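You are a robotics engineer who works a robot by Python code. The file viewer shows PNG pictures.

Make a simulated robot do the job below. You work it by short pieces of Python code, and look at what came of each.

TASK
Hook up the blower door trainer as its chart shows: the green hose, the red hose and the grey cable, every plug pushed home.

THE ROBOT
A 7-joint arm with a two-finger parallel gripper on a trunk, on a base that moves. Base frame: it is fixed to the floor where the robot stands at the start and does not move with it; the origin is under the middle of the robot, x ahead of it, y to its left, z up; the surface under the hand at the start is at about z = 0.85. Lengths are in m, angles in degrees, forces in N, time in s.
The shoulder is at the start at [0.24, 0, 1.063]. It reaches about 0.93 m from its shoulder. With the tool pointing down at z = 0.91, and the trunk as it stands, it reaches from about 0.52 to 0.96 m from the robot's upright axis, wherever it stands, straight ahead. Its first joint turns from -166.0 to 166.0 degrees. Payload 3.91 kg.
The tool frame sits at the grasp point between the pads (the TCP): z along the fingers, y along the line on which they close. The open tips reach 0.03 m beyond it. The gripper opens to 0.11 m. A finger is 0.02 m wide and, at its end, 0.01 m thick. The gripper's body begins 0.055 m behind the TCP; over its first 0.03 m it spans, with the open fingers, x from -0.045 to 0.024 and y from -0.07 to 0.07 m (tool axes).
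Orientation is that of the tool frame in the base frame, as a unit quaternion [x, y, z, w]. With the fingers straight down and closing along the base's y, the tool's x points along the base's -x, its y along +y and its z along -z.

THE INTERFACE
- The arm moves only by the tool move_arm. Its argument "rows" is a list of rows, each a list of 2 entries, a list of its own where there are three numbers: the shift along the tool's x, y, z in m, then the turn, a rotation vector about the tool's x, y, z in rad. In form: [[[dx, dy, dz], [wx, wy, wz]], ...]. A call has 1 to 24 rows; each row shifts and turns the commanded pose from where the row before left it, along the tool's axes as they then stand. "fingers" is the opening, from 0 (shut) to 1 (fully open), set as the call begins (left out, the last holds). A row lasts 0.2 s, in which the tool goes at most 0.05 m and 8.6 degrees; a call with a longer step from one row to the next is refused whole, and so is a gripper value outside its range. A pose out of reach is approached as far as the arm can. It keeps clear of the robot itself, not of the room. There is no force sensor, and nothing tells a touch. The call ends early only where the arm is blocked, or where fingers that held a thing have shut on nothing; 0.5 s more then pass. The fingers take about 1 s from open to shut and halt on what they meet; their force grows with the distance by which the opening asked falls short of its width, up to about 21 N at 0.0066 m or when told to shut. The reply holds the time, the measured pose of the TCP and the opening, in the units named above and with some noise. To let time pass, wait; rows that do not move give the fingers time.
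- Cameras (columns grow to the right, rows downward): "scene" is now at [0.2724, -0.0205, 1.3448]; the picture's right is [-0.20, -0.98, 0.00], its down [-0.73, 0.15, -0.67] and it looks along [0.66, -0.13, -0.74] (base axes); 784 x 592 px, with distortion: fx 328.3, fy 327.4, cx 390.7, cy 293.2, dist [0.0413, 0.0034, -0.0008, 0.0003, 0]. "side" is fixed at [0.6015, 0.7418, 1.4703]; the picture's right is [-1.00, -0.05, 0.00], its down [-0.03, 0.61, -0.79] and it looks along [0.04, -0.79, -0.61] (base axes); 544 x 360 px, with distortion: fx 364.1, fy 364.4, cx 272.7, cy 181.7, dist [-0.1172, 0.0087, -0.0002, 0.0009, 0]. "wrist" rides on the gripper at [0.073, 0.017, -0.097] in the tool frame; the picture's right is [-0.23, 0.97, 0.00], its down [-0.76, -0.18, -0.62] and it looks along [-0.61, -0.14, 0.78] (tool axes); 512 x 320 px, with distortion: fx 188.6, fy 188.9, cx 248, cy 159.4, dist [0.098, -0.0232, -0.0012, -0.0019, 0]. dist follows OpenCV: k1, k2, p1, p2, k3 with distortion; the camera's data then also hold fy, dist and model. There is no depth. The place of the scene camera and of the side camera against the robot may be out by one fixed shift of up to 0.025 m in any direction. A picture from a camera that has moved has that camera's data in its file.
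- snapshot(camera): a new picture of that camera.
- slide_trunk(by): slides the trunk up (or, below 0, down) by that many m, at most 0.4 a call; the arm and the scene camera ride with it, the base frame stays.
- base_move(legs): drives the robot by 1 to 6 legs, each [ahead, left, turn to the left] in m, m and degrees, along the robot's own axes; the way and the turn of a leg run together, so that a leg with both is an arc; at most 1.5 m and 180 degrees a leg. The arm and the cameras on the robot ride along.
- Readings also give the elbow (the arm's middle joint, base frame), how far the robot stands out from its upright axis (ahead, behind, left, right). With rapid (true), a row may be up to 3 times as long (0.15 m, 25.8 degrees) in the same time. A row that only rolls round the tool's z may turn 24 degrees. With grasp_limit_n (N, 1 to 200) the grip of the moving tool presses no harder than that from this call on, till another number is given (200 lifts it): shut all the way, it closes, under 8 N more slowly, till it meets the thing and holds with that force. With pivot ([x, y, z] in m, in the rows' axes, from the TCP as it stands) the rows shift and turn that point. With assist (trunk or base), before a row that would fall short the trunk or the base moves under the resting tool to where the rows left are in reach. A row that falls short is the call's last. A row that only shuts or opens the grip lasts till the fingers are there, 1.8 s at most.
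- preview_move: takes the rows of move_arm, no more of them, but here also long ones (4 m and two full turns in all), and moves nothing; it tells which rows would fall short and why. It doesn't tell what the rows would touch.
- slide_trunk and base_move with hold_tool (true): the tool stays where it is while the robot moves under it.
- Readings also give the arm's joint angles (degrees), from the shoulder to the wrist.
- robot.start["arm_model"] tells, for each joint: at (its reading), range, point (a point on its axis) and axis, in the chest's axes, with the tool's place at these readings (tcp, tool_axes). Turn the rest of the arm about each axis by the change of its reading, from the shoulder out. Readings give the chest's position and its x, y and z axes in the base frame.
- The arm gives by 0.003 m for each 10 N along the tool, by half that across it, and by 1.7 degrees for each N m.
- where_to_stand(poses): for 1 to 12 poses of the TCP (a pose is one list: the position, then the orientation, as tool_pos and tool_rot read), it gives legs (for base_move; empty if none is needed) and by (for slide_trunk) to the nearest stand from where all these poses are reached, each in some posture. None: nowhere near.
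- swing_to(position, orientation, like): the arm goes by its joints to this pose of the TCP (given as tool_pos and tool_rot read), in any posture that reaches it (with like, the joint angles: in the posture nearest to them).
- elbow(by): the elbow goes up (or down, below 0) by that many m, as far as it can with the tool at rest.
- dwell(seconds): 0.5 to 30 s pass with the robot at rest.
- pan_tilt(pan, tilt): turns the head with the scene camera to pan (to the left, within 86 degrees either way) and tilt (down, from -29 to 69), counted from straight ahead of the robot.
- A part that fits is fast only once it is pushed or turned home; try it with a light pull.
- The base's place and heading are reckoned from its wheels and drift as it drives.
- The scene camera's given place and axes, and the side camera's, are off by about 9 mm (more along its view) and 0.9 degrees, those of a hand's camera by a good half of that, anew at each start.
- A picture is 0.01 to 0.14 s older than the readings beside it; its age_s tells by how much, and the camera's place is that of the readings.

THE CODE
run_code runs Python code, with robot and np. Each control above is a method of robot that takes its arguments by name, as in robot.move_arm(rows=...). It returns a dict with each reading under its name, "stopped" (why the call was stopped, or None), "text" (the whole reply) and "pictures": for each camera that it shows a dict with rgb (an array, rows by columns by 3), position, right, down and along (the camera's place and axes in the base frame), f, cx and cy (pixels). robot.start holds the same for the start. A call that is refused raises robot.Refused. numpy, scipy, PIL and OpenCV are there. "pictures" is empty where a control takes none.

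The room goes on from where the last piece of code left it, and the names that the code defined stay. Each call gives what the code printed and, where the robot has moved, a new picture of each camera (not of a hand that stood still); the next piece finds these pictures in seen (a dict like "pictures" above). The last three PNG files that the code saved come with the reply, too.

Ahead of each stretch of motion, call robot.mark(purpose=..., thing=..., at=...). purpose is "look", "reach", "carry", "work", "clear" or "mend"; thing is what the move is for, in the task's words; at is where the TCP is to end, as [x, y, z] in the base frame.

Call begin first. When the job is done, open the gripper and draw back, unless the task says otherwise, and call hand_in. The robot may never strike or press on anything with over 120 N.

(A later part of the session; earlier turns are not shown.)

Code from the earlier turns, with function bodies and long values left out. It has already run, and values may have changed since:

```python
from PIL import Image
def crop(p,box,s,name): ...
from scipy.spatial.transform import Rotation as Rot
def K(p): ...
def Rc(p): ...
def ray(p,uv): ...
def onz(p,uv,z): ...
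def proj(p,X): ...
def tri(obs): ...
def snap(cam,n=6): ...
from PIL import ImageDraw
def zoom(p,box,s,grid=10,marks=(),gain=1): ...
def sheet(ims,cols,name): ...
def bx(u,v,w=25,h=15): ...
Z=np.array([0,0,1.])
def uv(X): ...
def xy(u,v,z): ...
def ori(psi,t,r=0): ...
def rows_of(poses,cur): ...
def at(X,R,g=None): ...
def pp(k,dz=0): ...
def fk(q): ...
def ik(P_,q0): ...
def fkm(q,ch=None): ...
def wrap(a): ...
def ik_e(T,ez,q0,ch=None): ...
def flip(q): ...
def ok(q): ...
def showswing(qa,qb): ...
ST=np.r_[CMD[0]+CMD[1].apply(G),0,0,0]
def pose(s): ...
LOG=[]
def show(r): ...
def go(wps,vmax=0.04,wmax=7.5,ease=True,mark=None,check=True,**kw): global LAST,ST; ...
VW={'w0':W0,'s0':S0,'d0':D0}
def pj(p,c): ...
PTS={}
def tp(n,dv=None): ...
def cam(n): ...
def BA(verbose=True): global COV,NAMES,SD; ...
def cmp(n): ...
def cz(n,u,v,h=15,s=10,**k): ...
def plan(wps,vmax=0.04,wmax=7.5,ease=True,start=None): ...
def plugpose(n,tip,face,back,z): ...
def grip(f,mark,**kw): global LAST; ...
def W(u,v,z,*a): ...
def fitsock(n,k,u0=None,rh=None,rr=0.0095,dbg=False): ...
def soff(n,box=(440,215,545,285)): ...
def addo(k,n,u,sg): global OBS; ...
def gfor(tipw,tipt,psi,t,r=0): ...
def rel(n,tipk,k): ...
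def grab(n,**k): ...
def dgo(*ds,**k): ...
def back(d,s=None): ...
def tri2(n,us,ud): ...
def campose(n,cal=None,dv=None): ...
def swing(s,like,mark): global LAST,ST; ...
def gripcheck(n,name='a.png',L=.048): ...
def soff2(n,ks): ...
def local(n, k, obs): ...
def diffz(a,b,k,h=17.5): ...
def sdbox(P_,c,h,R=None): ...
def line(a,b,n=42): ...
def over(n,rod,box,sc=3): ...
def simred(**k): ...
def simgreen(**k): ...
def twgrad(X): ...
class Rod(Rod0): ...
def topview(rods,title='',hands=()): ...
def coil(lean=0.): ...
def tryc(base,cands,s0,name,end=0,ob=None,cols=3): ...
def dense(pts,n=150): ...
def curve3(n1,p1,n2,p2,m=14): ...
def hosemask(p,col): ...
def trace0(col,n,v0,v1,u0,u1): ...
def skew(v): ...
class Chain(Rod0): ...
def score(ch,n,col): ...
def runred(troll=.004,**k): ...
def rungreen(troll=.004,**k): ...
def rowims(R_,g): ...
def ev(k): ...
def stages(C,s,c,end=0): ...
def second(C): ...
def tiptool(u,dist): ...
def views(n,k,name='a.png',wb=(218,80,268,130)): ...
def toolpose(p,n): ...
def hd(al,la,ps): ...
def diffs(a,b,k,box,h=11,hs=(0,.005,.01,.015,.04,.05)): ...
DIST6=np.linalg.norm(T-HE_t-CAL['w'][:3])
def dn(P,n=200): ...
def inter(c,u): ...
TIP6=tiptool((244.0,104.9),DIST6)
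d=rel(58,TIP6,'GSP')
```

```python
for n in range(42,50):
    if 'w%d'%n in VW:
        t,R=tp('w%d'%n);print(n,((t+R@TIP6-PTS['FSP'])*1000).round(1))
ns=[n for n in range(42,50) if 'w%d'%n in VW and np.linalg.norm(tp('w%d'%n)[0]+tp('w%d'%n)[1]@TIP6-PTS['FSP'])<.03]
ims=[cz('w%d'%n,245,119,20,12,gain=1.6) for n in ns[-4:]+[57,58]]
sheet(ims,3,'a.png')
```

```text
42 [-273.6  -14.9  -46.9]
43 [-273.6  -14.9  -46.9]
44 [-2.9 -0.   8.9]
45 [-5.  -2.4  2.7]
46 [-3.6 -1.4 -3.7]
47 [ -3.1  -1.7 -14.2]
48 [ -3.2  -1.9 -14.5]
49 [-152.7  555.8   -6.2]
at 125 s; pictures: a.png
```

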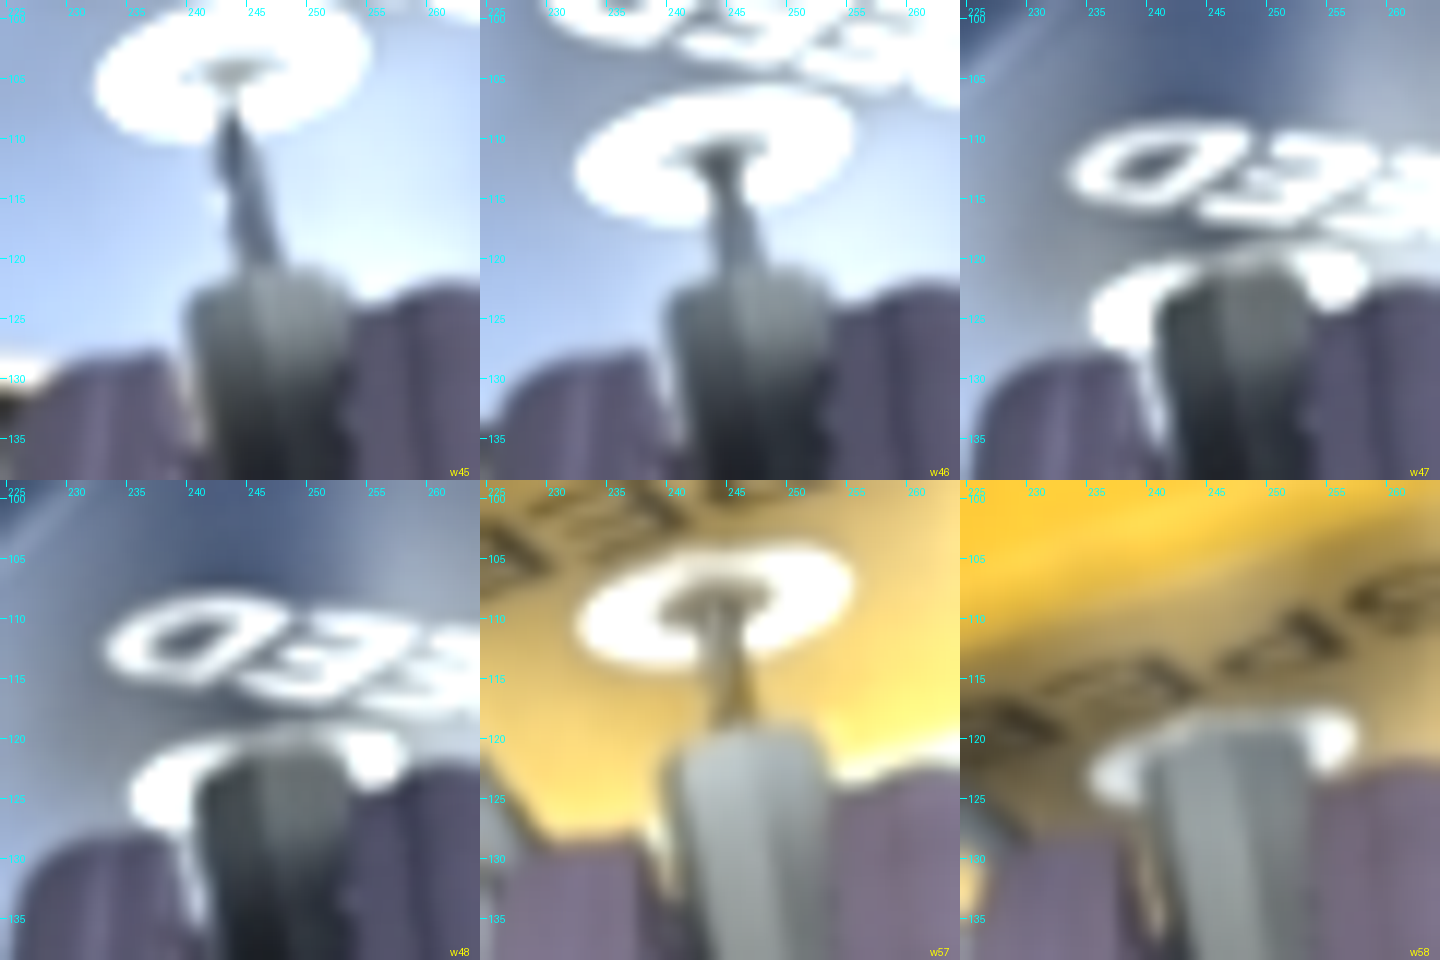

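```python
r=dgo([0,0,6.3],vmax=.003,mark=('work','light pull on the grey cable plug in the gauge SPEED jack'))
grab(59,k=20);d=rel(59,TIP6,'GSP')
ims=[cz('w%d'%n,241,121,22,14,gain=1.25) for n in (47,48,58,59)]
sheet(ims,2,'a.png')
for n in (46,47,48,57,58,59):
    I=VW['w%d'%n]['rgb']
    print(n,'centre',I[115:126,245:249,2].mean(1).round(),'L',I[118:130,236:239,2].mean(1).round(),'R',I[115:127,255:257,2].mean(1).round())
```

```text
stopped: None | t 125.5 | err mm [ 0.4  0.7 -0.8] deg [ 0.06 -0.09 -0.19] | grip 0.0105
  q [-52.6, 87.4, 97.7, 124.1, -44.4, -59.0, -62.6] elbow [0.4871, 0.2637, 1.1221] chest [0.1399, -0.0007, 1.1404] ST [  0.7854  -0.129    0.9258 -22.      45.       0.    ]
59 tool [ 0.4  0.7 -0.8] [ 0.06 -0.09 -0.19] cam [-0.2  1.2 -0. ] [ 0.13 -0.04 -0.27] fk [-0.5 -0.  -0.2] [ 0.02 -0.05 -0.16]
tip-socket mm [ -0.99   0.44 -13.46] tip [0.0181 0.0003 0.0478]
46 centre [137. 114. 106. 104. 102.  99. 100.  99.  94.  91.  87.] L [148. 151. 153. 154. 156. 157. 158. 158. 158. 145. 109.  82.] R [167. 169. 171. 172. 172. 173. 174. 175. 161. 108.  70.  66.]
47 centre [135. 161. 111.  71.  85. 107.  99.  76.  65.  65.  66.] L [ 94.  96.  98. 102. 128. 182. 218. 228. 217. 165. 103.  75.] R [146. 134. 155. 131. 140. 199. 233. 239. 220. 139.  72.  64.]
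48 centre [142. 133.  88.  69.  87. 105.  95.  73.  64.  64.  64.] L [ 87.  89.  90.  99. 129. 171. 206. 217. 203. 152.  96.  71.] R [132. 135. 150. 120. 126. 183. 213. 219. 201. 127.  67.  59.]
57 centre [ 65.  60.  58.  65.  87. 112. 122. 123. 121. 119. 116.] L [72. 73. 75. 78. 80. 82. 85. 88. 94. 98. 86. 74.] R [ 77.  77.  78.  80.  84.  89. 102. 128. 143. 105.  77.  77.]
58 centre [52. 56. 66. 88. 98. 93. 92. 94. 95. 97. 98.] L [ 45.  49.  64.  89. 117. 134. 131. 104.  74.  65.  66.  67.] R [ 55.  58.  75. 115. 152. 166. 163. 139. 100.  72.  68.  71.]
59 centre [ 56.  58.  69.  91. 103.  97.  95.  97.  98. 100. 101.] L [ 44.  51.  64.  90. 119. 135. 132. 105.  74.  66.  67.  68.] R [ 55.  57.  77. 119. 157. 170. 168. 146. 103.  74.  71.  74.]
at 126 s; pictures: scene, wrist, side, a.png
```

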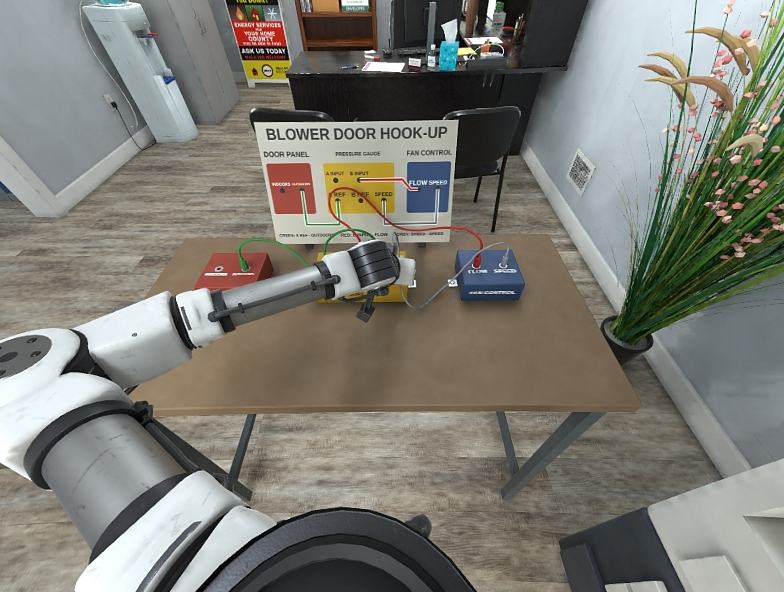

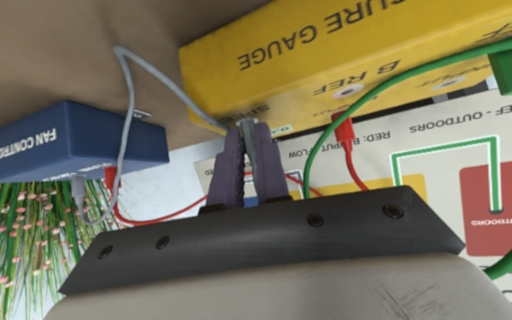

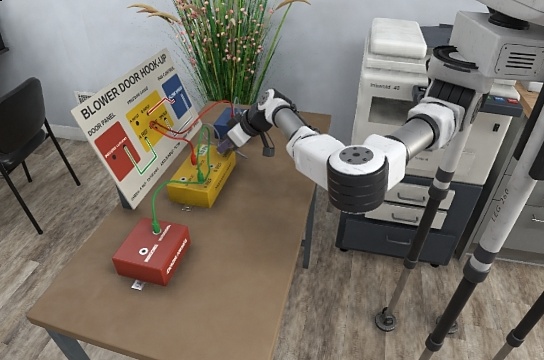

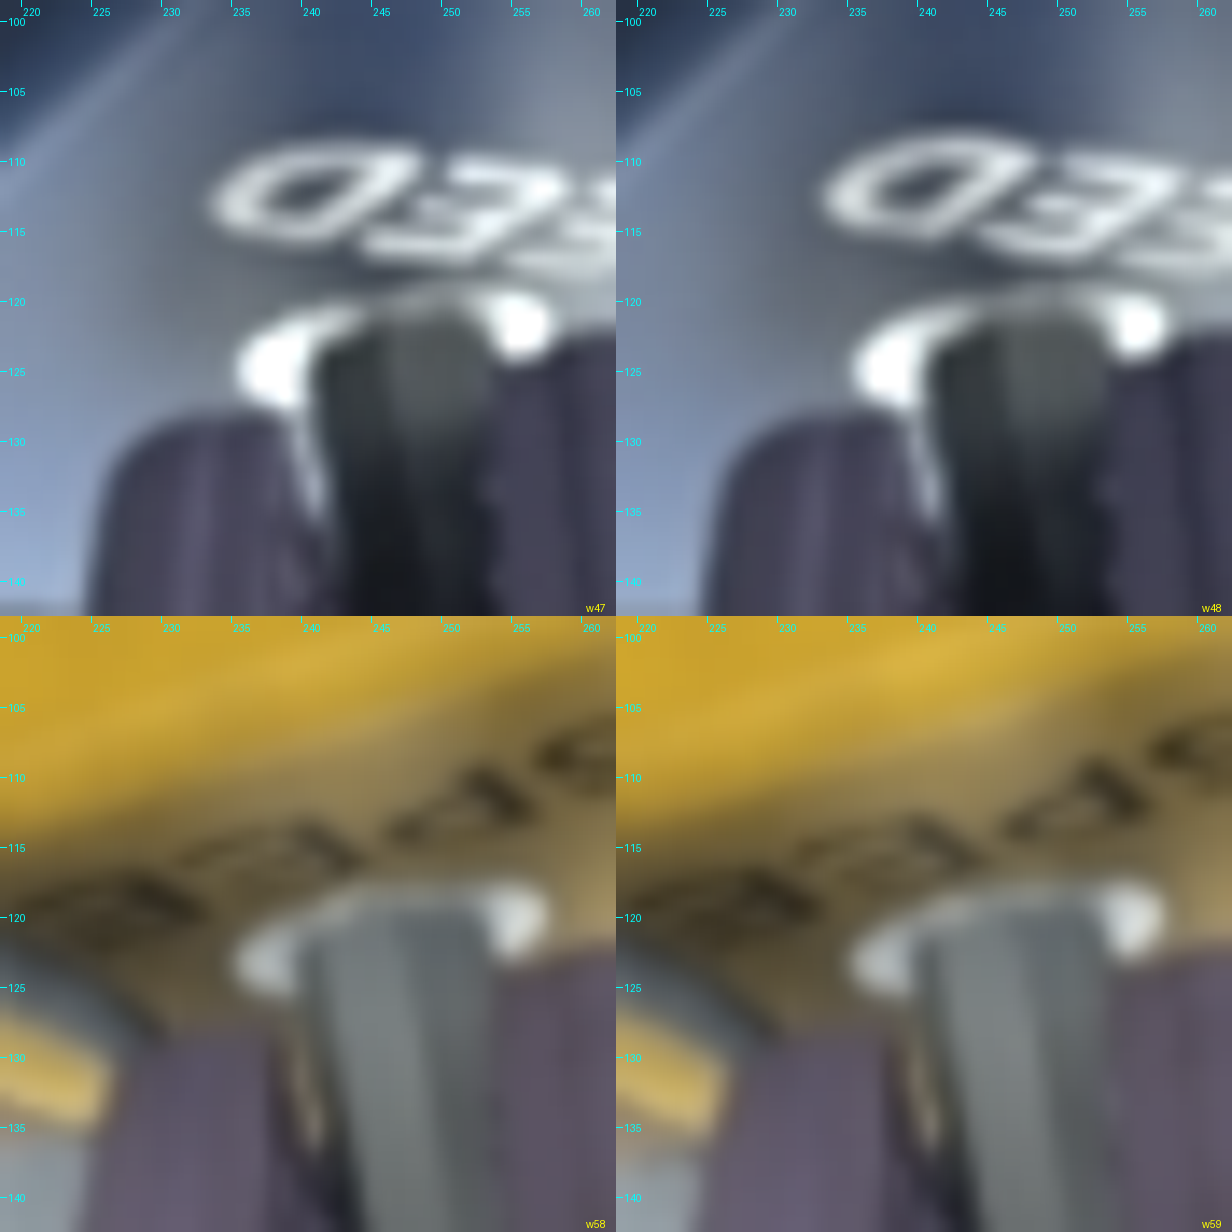

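```python
for n in (44,45,46,47,48,53,54,55,56,57,58,59): cmp(n)
for i in range(1,len(LOG)):
    a,b=LOG[i-1][0],LOG[i][0]
    if np.linalg.norm((b-a)[:2])<.002 and 0<(b-a)[2]<.015:
        print(i,uv(b[:3]).round(3),'up',round((b-a)[2]*1000,1),'err before',((np.array(LOG[i-1][1]['tool_pos'])-pose(a)[0])*1000).round(1),'after',((np.array(LOG[i][1]['tool_pos'])-pose(b)[0])*1000).round(1))
```

```text
44 tool [-0.6  0.7 -0.3] [-0.04 -0.19 -0.14] cam [-0.6  0.6  0.5] [-0.1  -0.13 -0.25] fk [-0.1  1.5 -0.8] [-0.11 -0.19 -0.16]
45 tool [-0.7  0.2 -0.2] [-0.11 -0.1  -0.02] cam [-1.8 -0.   1.4] [-0.14 -0.02 -0.12] fk [-1.3  0.1 -0.4] [-0.11 -0.08 -0.16]
46 tool [-1.6 -1.3  0.8] [-0.24 -0.26 -0.22] cam [-1.2 -0.3  1.5] [-0.23 -0.18 -0.23] fk [-0.9  1.   0.1] [-0.19 -0.25 -0.16]
47 tool [ 0.6 -1.   4.7] [-0.03 -0.57 -0.18] cam [-1.4 -0.6  5.7] [ 0.16 -0.53 -0.04] fk [-1.6 -0.5  4.1] [ 0.12 -0.52  0.07]
48 tool [ 0.9 -0.7 -1.3] [-0.08 -0.05 -0.15] cam [-1.4 -0.8 -0.5] [-0.33  0.15 -0.31] fk [-1.  -0.2 -1.4] [-0.2  -0.03 -0.14]
53 tool [-0.9 -1.2 -0.4] [-0.04 -0.07 -0.24] cam [ 0.1 -0.8  2.2] [ 0.03 -0.   -0.29] fk [-0.   0.5  0.1] [-0.02  0.04 -0.21]
54 tool [ 0.5 -0.1 -1.4] [ 0.   -0.08 -0.34] cam [ 1.  -0.3  0.1] [-0.   -0.02 -0.33] fk [ 0.4 -0.8 -0.5] [-0.06  0.01 -0.35]
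55 tool [ 0.6  1.4 -0.2] [-0.12  0.1  -0.27] cam [1.1 0.3 2. ] [-0.07  0.01 -0.37] fk [1.4 0.8 0.4] [-0.01 -0.08 -0.29]
56 tool [ 0.8 -0.3 -1.7] [-0.07  0.09 -0.37] cam [-0.3  0.1  0.6] [ 0.03  0.19 -0.36] fk [ 0.4 -1.  -0.1] [-0.01  0.02 -0.36]
57 tool [0.  0.6 1.8] [-0.06 -0.17 -0.23] cam [-0.2  0.2  1.8] [ 0.02 -0.2  -0.35] fk [-0.  -0.1  1.1] [-0.08 -0.1  -0.33]
58 tool [-0.   0.8  5.2] [-0.16 -0.68 -0.23] cam [-1.1  0.9  5.1] [-0.09 -0.65 -0.19] fk [-0.8  1.9  5.7] [-0.11 -0.68 -0.12]
59 tool [ 0.4  0.7 -0.8] [ 0.06 -0.09 -0.19] cam [-0.2  1.2 -0. ] [ 0.13 -0.04 -0.27] fk [-0.5 -0.  -0.2] [ 0.02 -0.05 -0.16]
12 [0.799 0.162 0.927] up 6.4 err before [-1.7 -0.2  3.7] after [-1.2  0.1 -2.5]
18 [0.823 0.35  0.925] up 5.6 err before [-0.5 -0.3  5. ] after [-0.1 -0.5 -0.5]
27 [ 0.821 -0.172  0.925] up 8.0 err before [-2.1  0.2  6.9] after [-1.9  0.2 -1. ]
33 [0.847 0.088 0.924] up 7.4 err before [-0.5 -0.6  6.2] after [-0.4 -0.4 -1.1]
41 [ 0.819 -0.231  0.926] up 6.2 err before [ 0.6 -1.   4.7] after [ 0.9 -0.7 -1.3]
51 [0.796 0.016 0.926] up 6.3 err before [-0.   0.8  5.2] after [ 0.4  0.7 -0.8]
at 126 s; pictures: none, as the robot has not moved
```

```python
r=dgo([0,0,1.3],vmax=.003,mark=('work','light pull on the grey cable plug in the gauge SPEED jack'))
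grab(60,k=20);d=rel(60,TIP6,'GSP')
sheet([cz('w%d'%n,241,121,22,14,gain=1.25) for n in (58,60)],2,'a.png')
for n in (58,59,60):
    I=VW['w%d'%n]['rgb']
    print(n,'centre',I[115:126,245:249,2].mean(1).round(),'L',I[118:130,236:239,2].mean(1).round(),'R',I[115:127,255:257,2].mean(1).round())
zoom(VW['d60'],(180,95,260,175),10,gain=1.5).save('c.png')
```

```text
stopped: None | t 125.9 | err mm [-0.2 -0.8 -1.8] deg [ 0.05  0.17 -0.34] | grip 0.0105
  q [-52.6, 87.5, 97.6, 124.0, -44.7, -59.0, -62.4] elbow [0.4857, 0.2635, 1.1198] chest [0.1401, -0.0008, 1.1404] ST [  0.7854  -0.129    0.9271 -22.      45.       0.    ]
60 tool [-0.2 -0.8 -1.8] [ 0.05  0.17 -0.34] cam [ 0.2 -0.2 -0.9] [ 0.15  0.1  -0.28] fk [ 0.2  0.3 -0.9] [ 0.09  0.04 -0.17]
tip-socket mm [ -0.93  -0.26 -13.16] tip [0.0181 0.0003 0.0478]
58 centre [52. 56. 66. 88. 98. 93. 92. 94. 95. 97. 98.] L [ 45.  49.  64.  89. 117. 134. 131. 104.  74.  65.  66.  67.] R [ 55.  58.  75. 115. 152. 166. 163. 139. 100.  72.  68.  71.]
59 centre [ 56.  58.  69.  91. 103.  97.  95.  97.  98. 100. 101.] L [ 44.  51.  64.  90. 119. 135. 132. 105.  74.  66.  67.  68.] R [ 55.  57.  77. 119. 157. 170. 168. 146. 103.  74.  71.  74.]
60 centre [ 55.  57.  68.  89. 101.  95.  92.  94.  95.  97.  99.] L [ 42.  50.  64.  90. 118. 134. 130. 104.  74.  65.  66.  68.] R [ 53.  56.  76. 118. 155. 169. 168. 146. 102.  73.  70.  73.]
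at 126 s; pictures: scene, wrist, side, a.png, c.png
```

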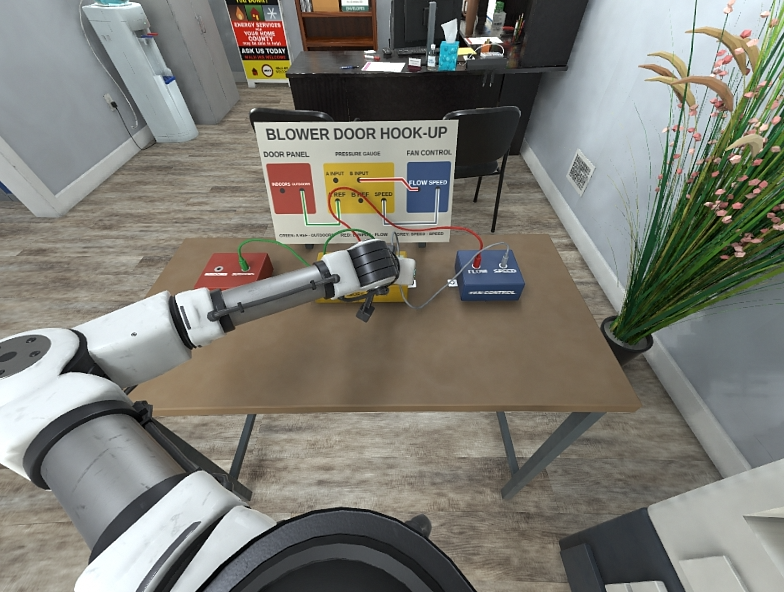

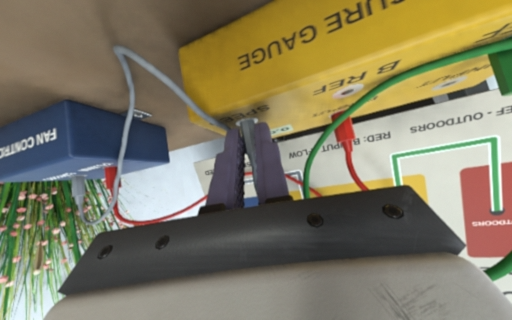

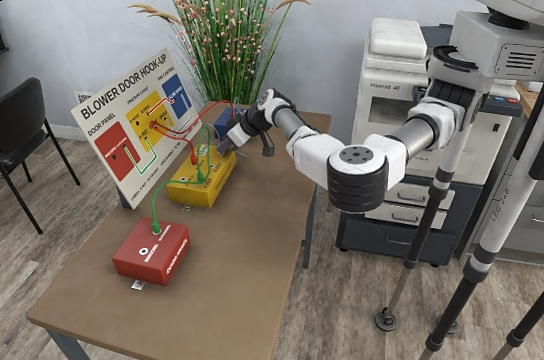

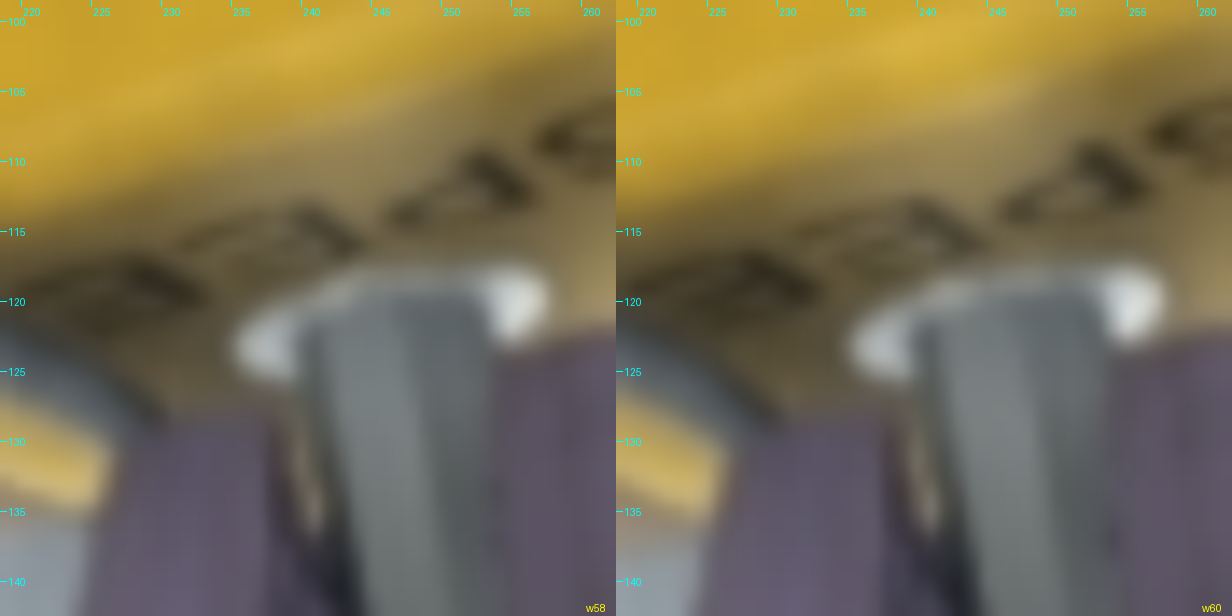

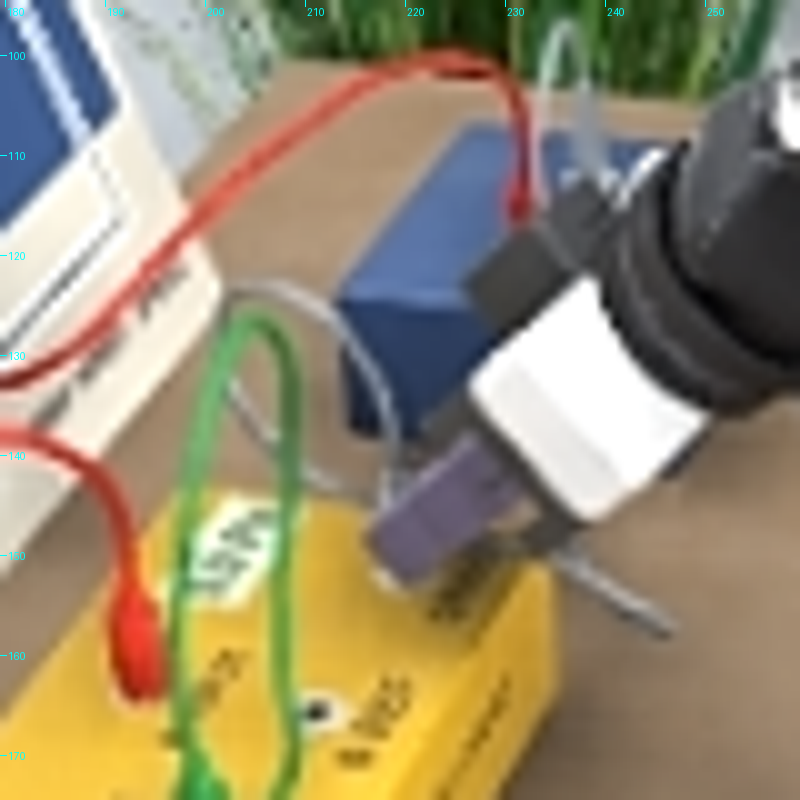

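```python
wp=[[*back(.06)],W(.63,.09,.985,-35,40)]
Sx=plan(wp,.04,7.5);print(robot.preview_move(rows=rows_of([pose(s) for s in Sx],pose(ST)))['text'])
grip(0.22,('clear','grey cable plug in the gauge SPEED jack'))
r=go([wp[0]],vmax=.02,mark=('clear','grey cable plug in the gauge SPEED jack'))
grab(61,k=12)
r=go([wp[1]],vmax=.03,fingers=1,mark=('clear','blower door trainer'))
grab(62,k=16)
zoom(VW['w61'],(40,20,512,240),3).save('a.png');zoom(VW['s62'],(180,110,540,330),4).save('b.png');zoom(VW['d62'],(60,40,300,300),4).save('c.png')
```

```text
every row is in reach
stopped: None | t 126.7 | err mm [-0.2  0.6  0.6] deg [ 0.08 -0.31 -0.03] | grip 0.0246
  q [-52.6, 87.5, 97.5, 124.2, -44.4, -59.2, -62.6] elbow [0.4857, 0.2635, 1.1198] chest [0.1399, -0.0008, 1.1406] ST [  0.7854  -0.129    0.9271 -22.      45.       0.    ]
stopped: None | t 127.9 | err mm [-1.  -0.3 -0.3] deg [ 0.06 -0.41 -0.02] | grip 0.0246
  q [-57.9, 91.1, 93.1, 132.6, -49.1, -62.2, -63.7] elbow [0.4621, 0.2866, 1.149] chest [0.1391, -0.0004, 1.1438] ST [  0.7461  -0.1131   0.9696 -22.      45.       0.    ]
61 tool [-1.  -0.3 -0.3] [ 0.06 -0.41 -0.02] cam [-0.6 -1.3  1.3] [ 0.21 -0.21 -0.23] fk [-2.  -1.1  0.7] [ 0.06 -0.19 -0.14]
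stopped: None | t 129.5 | err mm [-0.7 -0.2  0.6] deg [-0.13 -0.06 -0.08] | grip 0.1101
  q [-86.1, 98.3, 88.9, 146.0, -74.5, -48.2, -33.7] elbow [0.3002, 0.3531, 1.194] chest [0.1402, 0.0, 1.1408] ST [  0.6359  -0.0263   0.985  -35.      40.       0.    ]
62 tool [-0.7 -0.2  0.6] [-0.13 -0.06 -0.08] cam [-0.3 -0.2  0.6] [-0.17 -0.08 -0.15] fk [-0.1 -0.1 -0.2] [-0.12 -0.11 -0.08]
at 130 s; pictures: scene, wrist, side, a.png, b.png, c.png
```

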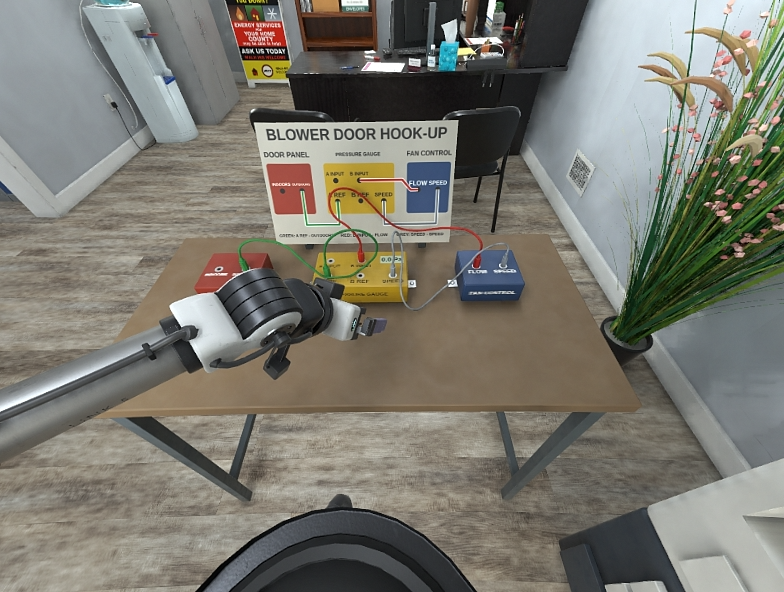

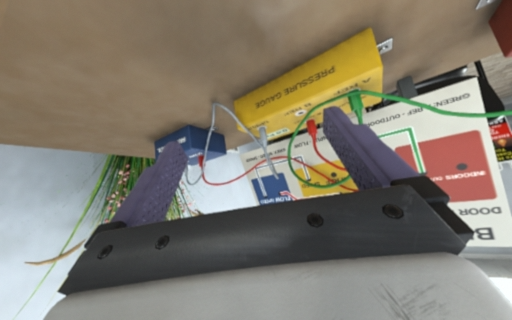

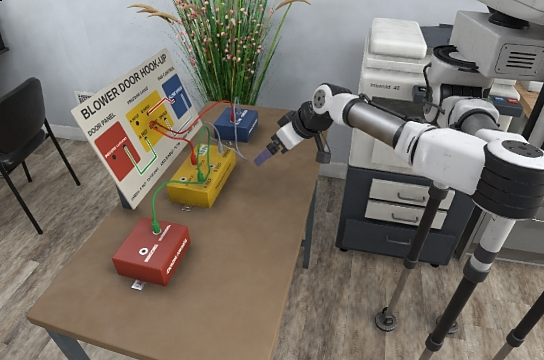

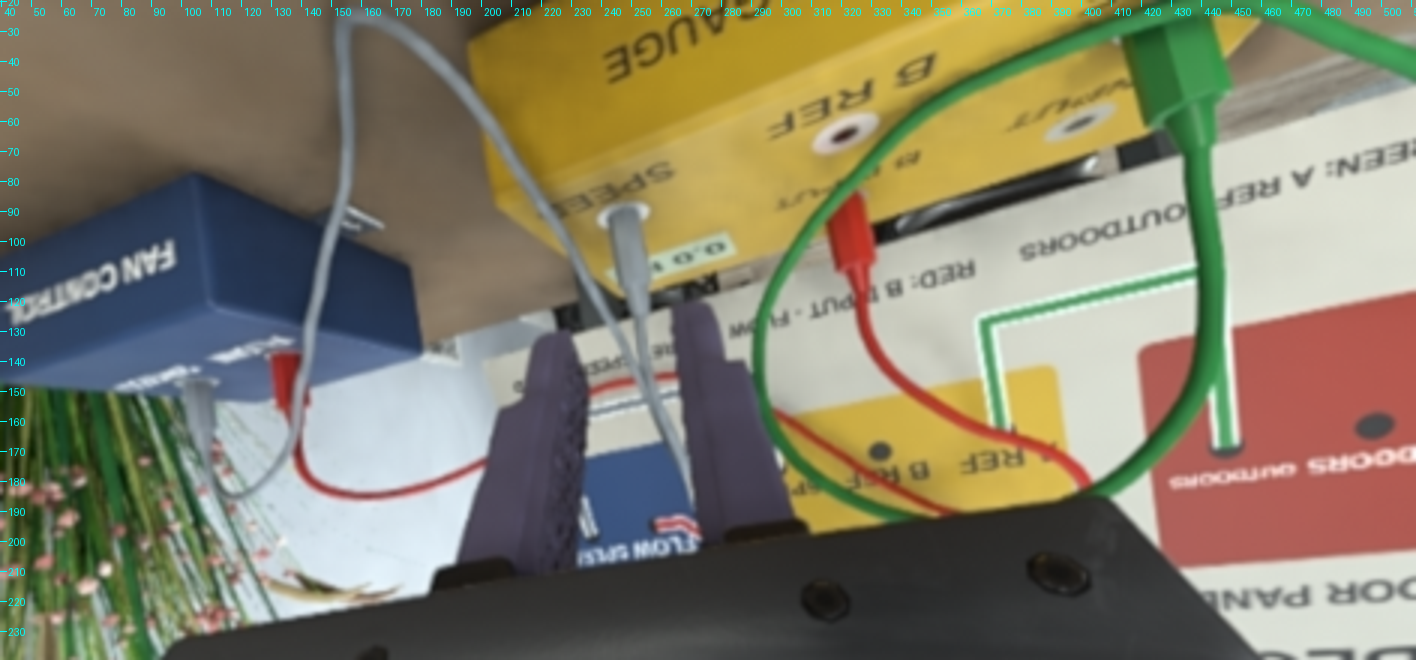

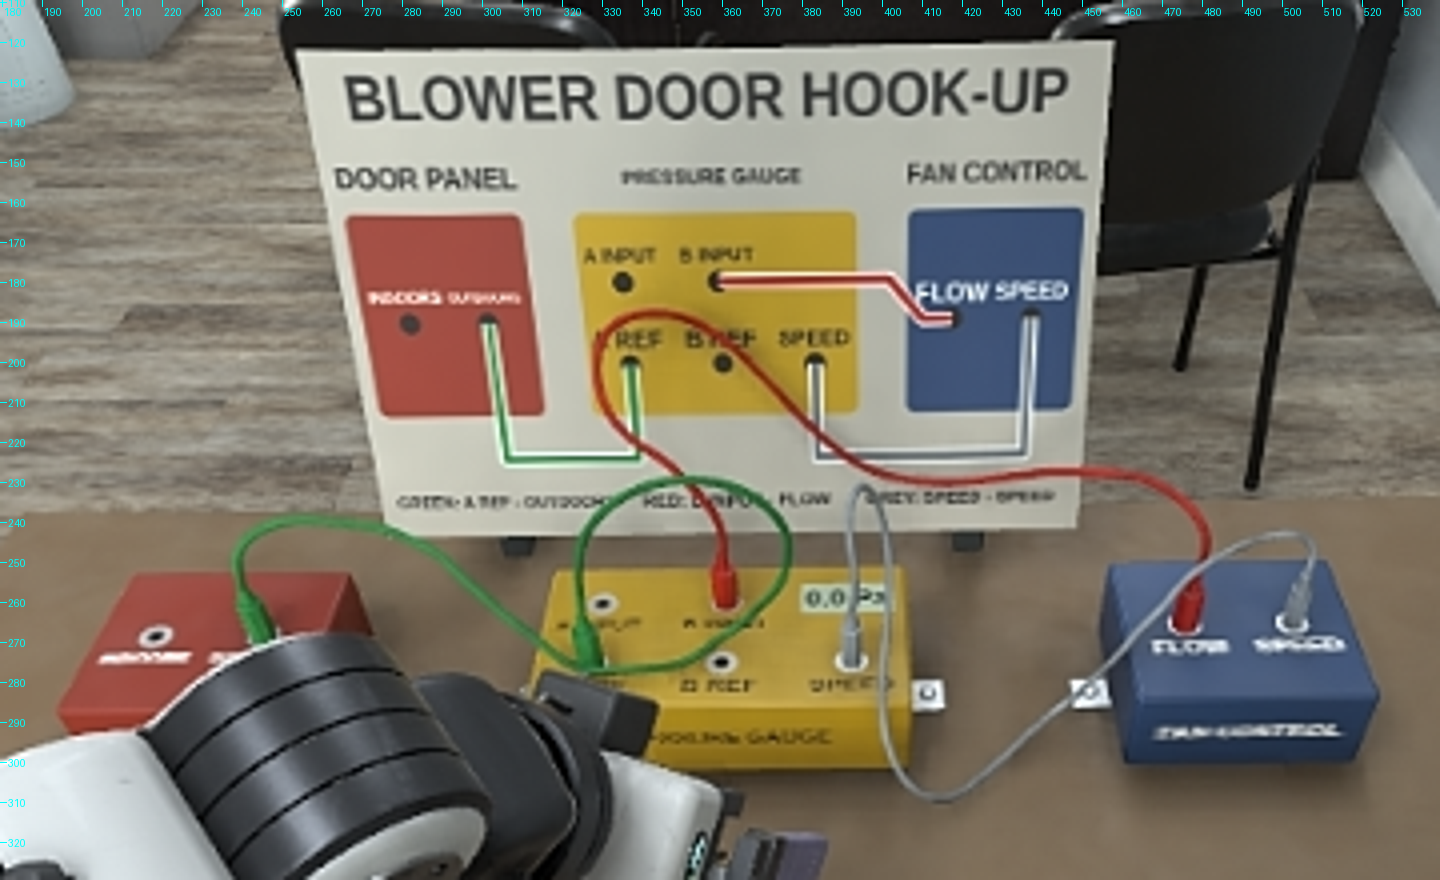

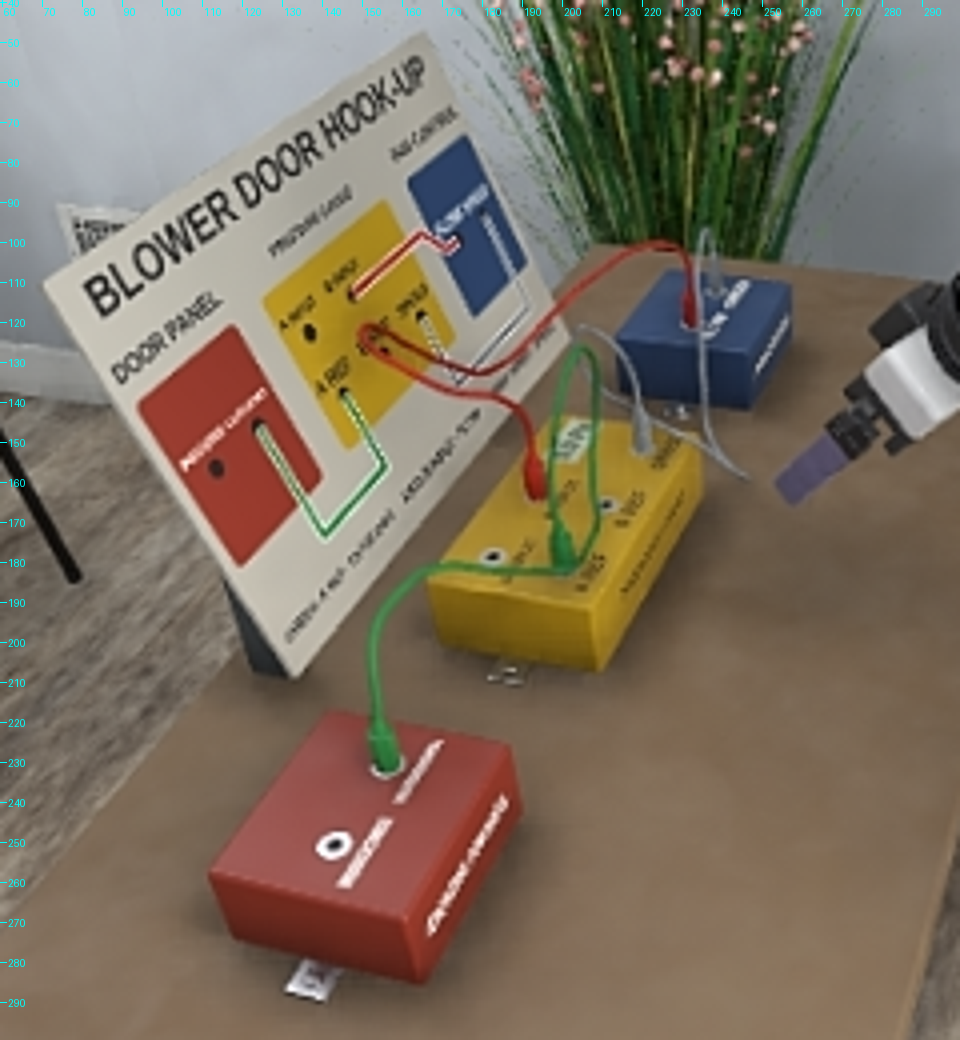

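```python
ims=[]
for k,vs in (('AREF',('w61','s62','d62')),('OUT',('s61','s62','d62')),('BIN',('w61','s62','d62')),('FLOW',('w52','s62','d62')),('GSP',('w61','s62','d62')),('FSP',('w52','s62','d62'))):
    for v in vs:
        u0=proj(cam(v),PTS[k]);u=proj(cam(v),PTS[k]+.008*Z);h=20 if v[0]=='w' else 10
        im=cz(v,u[0],u[1],h,120//h,marks=[u0]);ImageDraw.Draw(im).text((100,225),k,fill='white');ims.append(im)
sheet(ims,6,'a.png')
a=robot.start['pictures']['side']['rgb'].astype(float);b=VW['d62']['rgb']
Image.fromarray(np.vstack([np.hstack([a,b]),np.hstack([(a+b)/2,np.clip(abs(a*b.mean()/a.mean()-b)*3,0,255)])]).astype(np.uint8)).save('b.png')
```

```text
at 130 s; pictures: a.png, b.png
```

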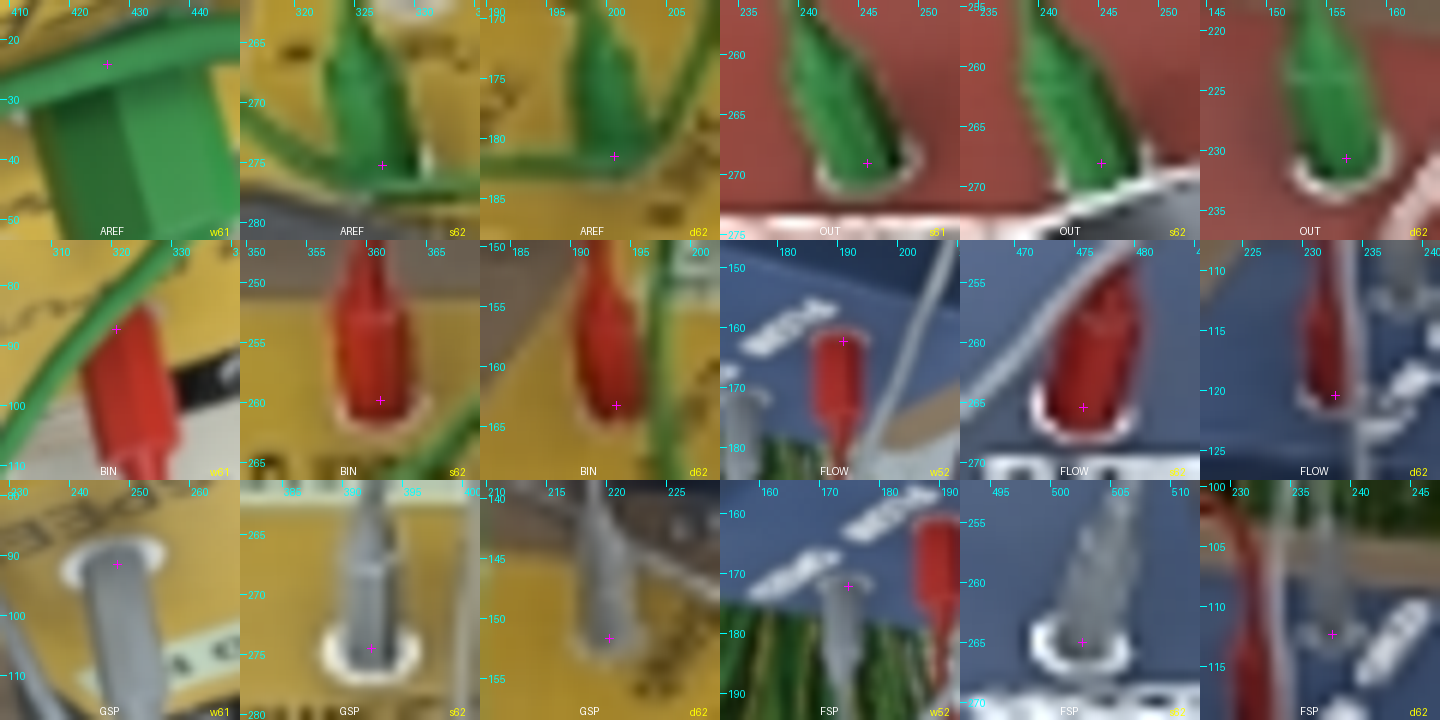

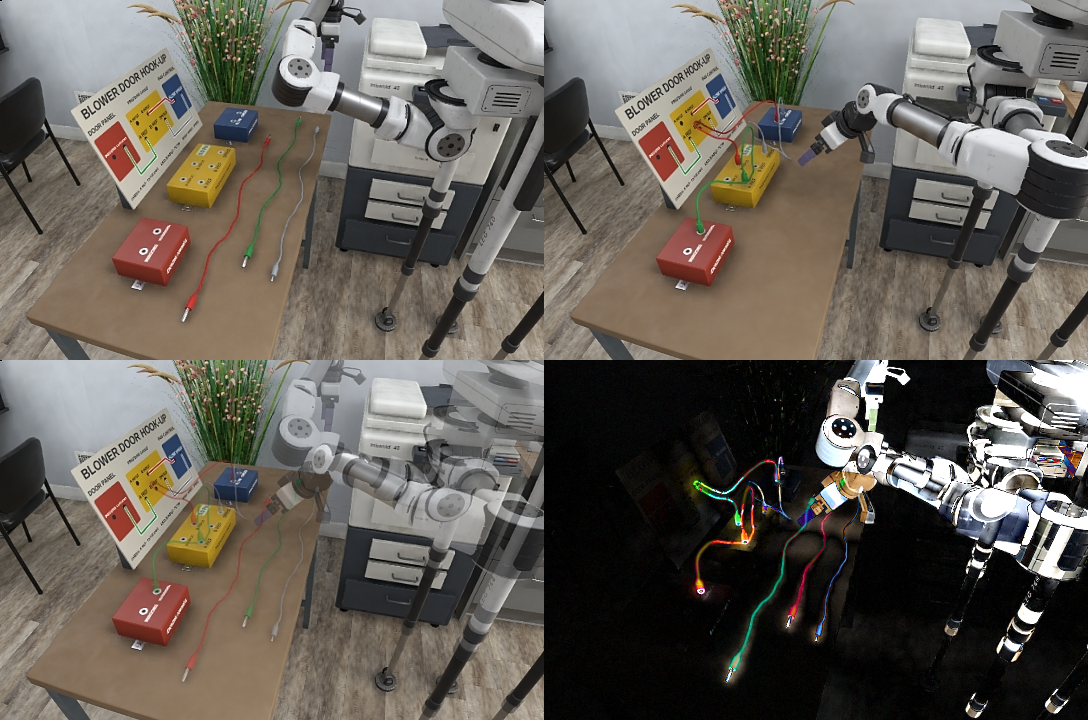

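Request:
hand_in()

```text
Handed in.
```

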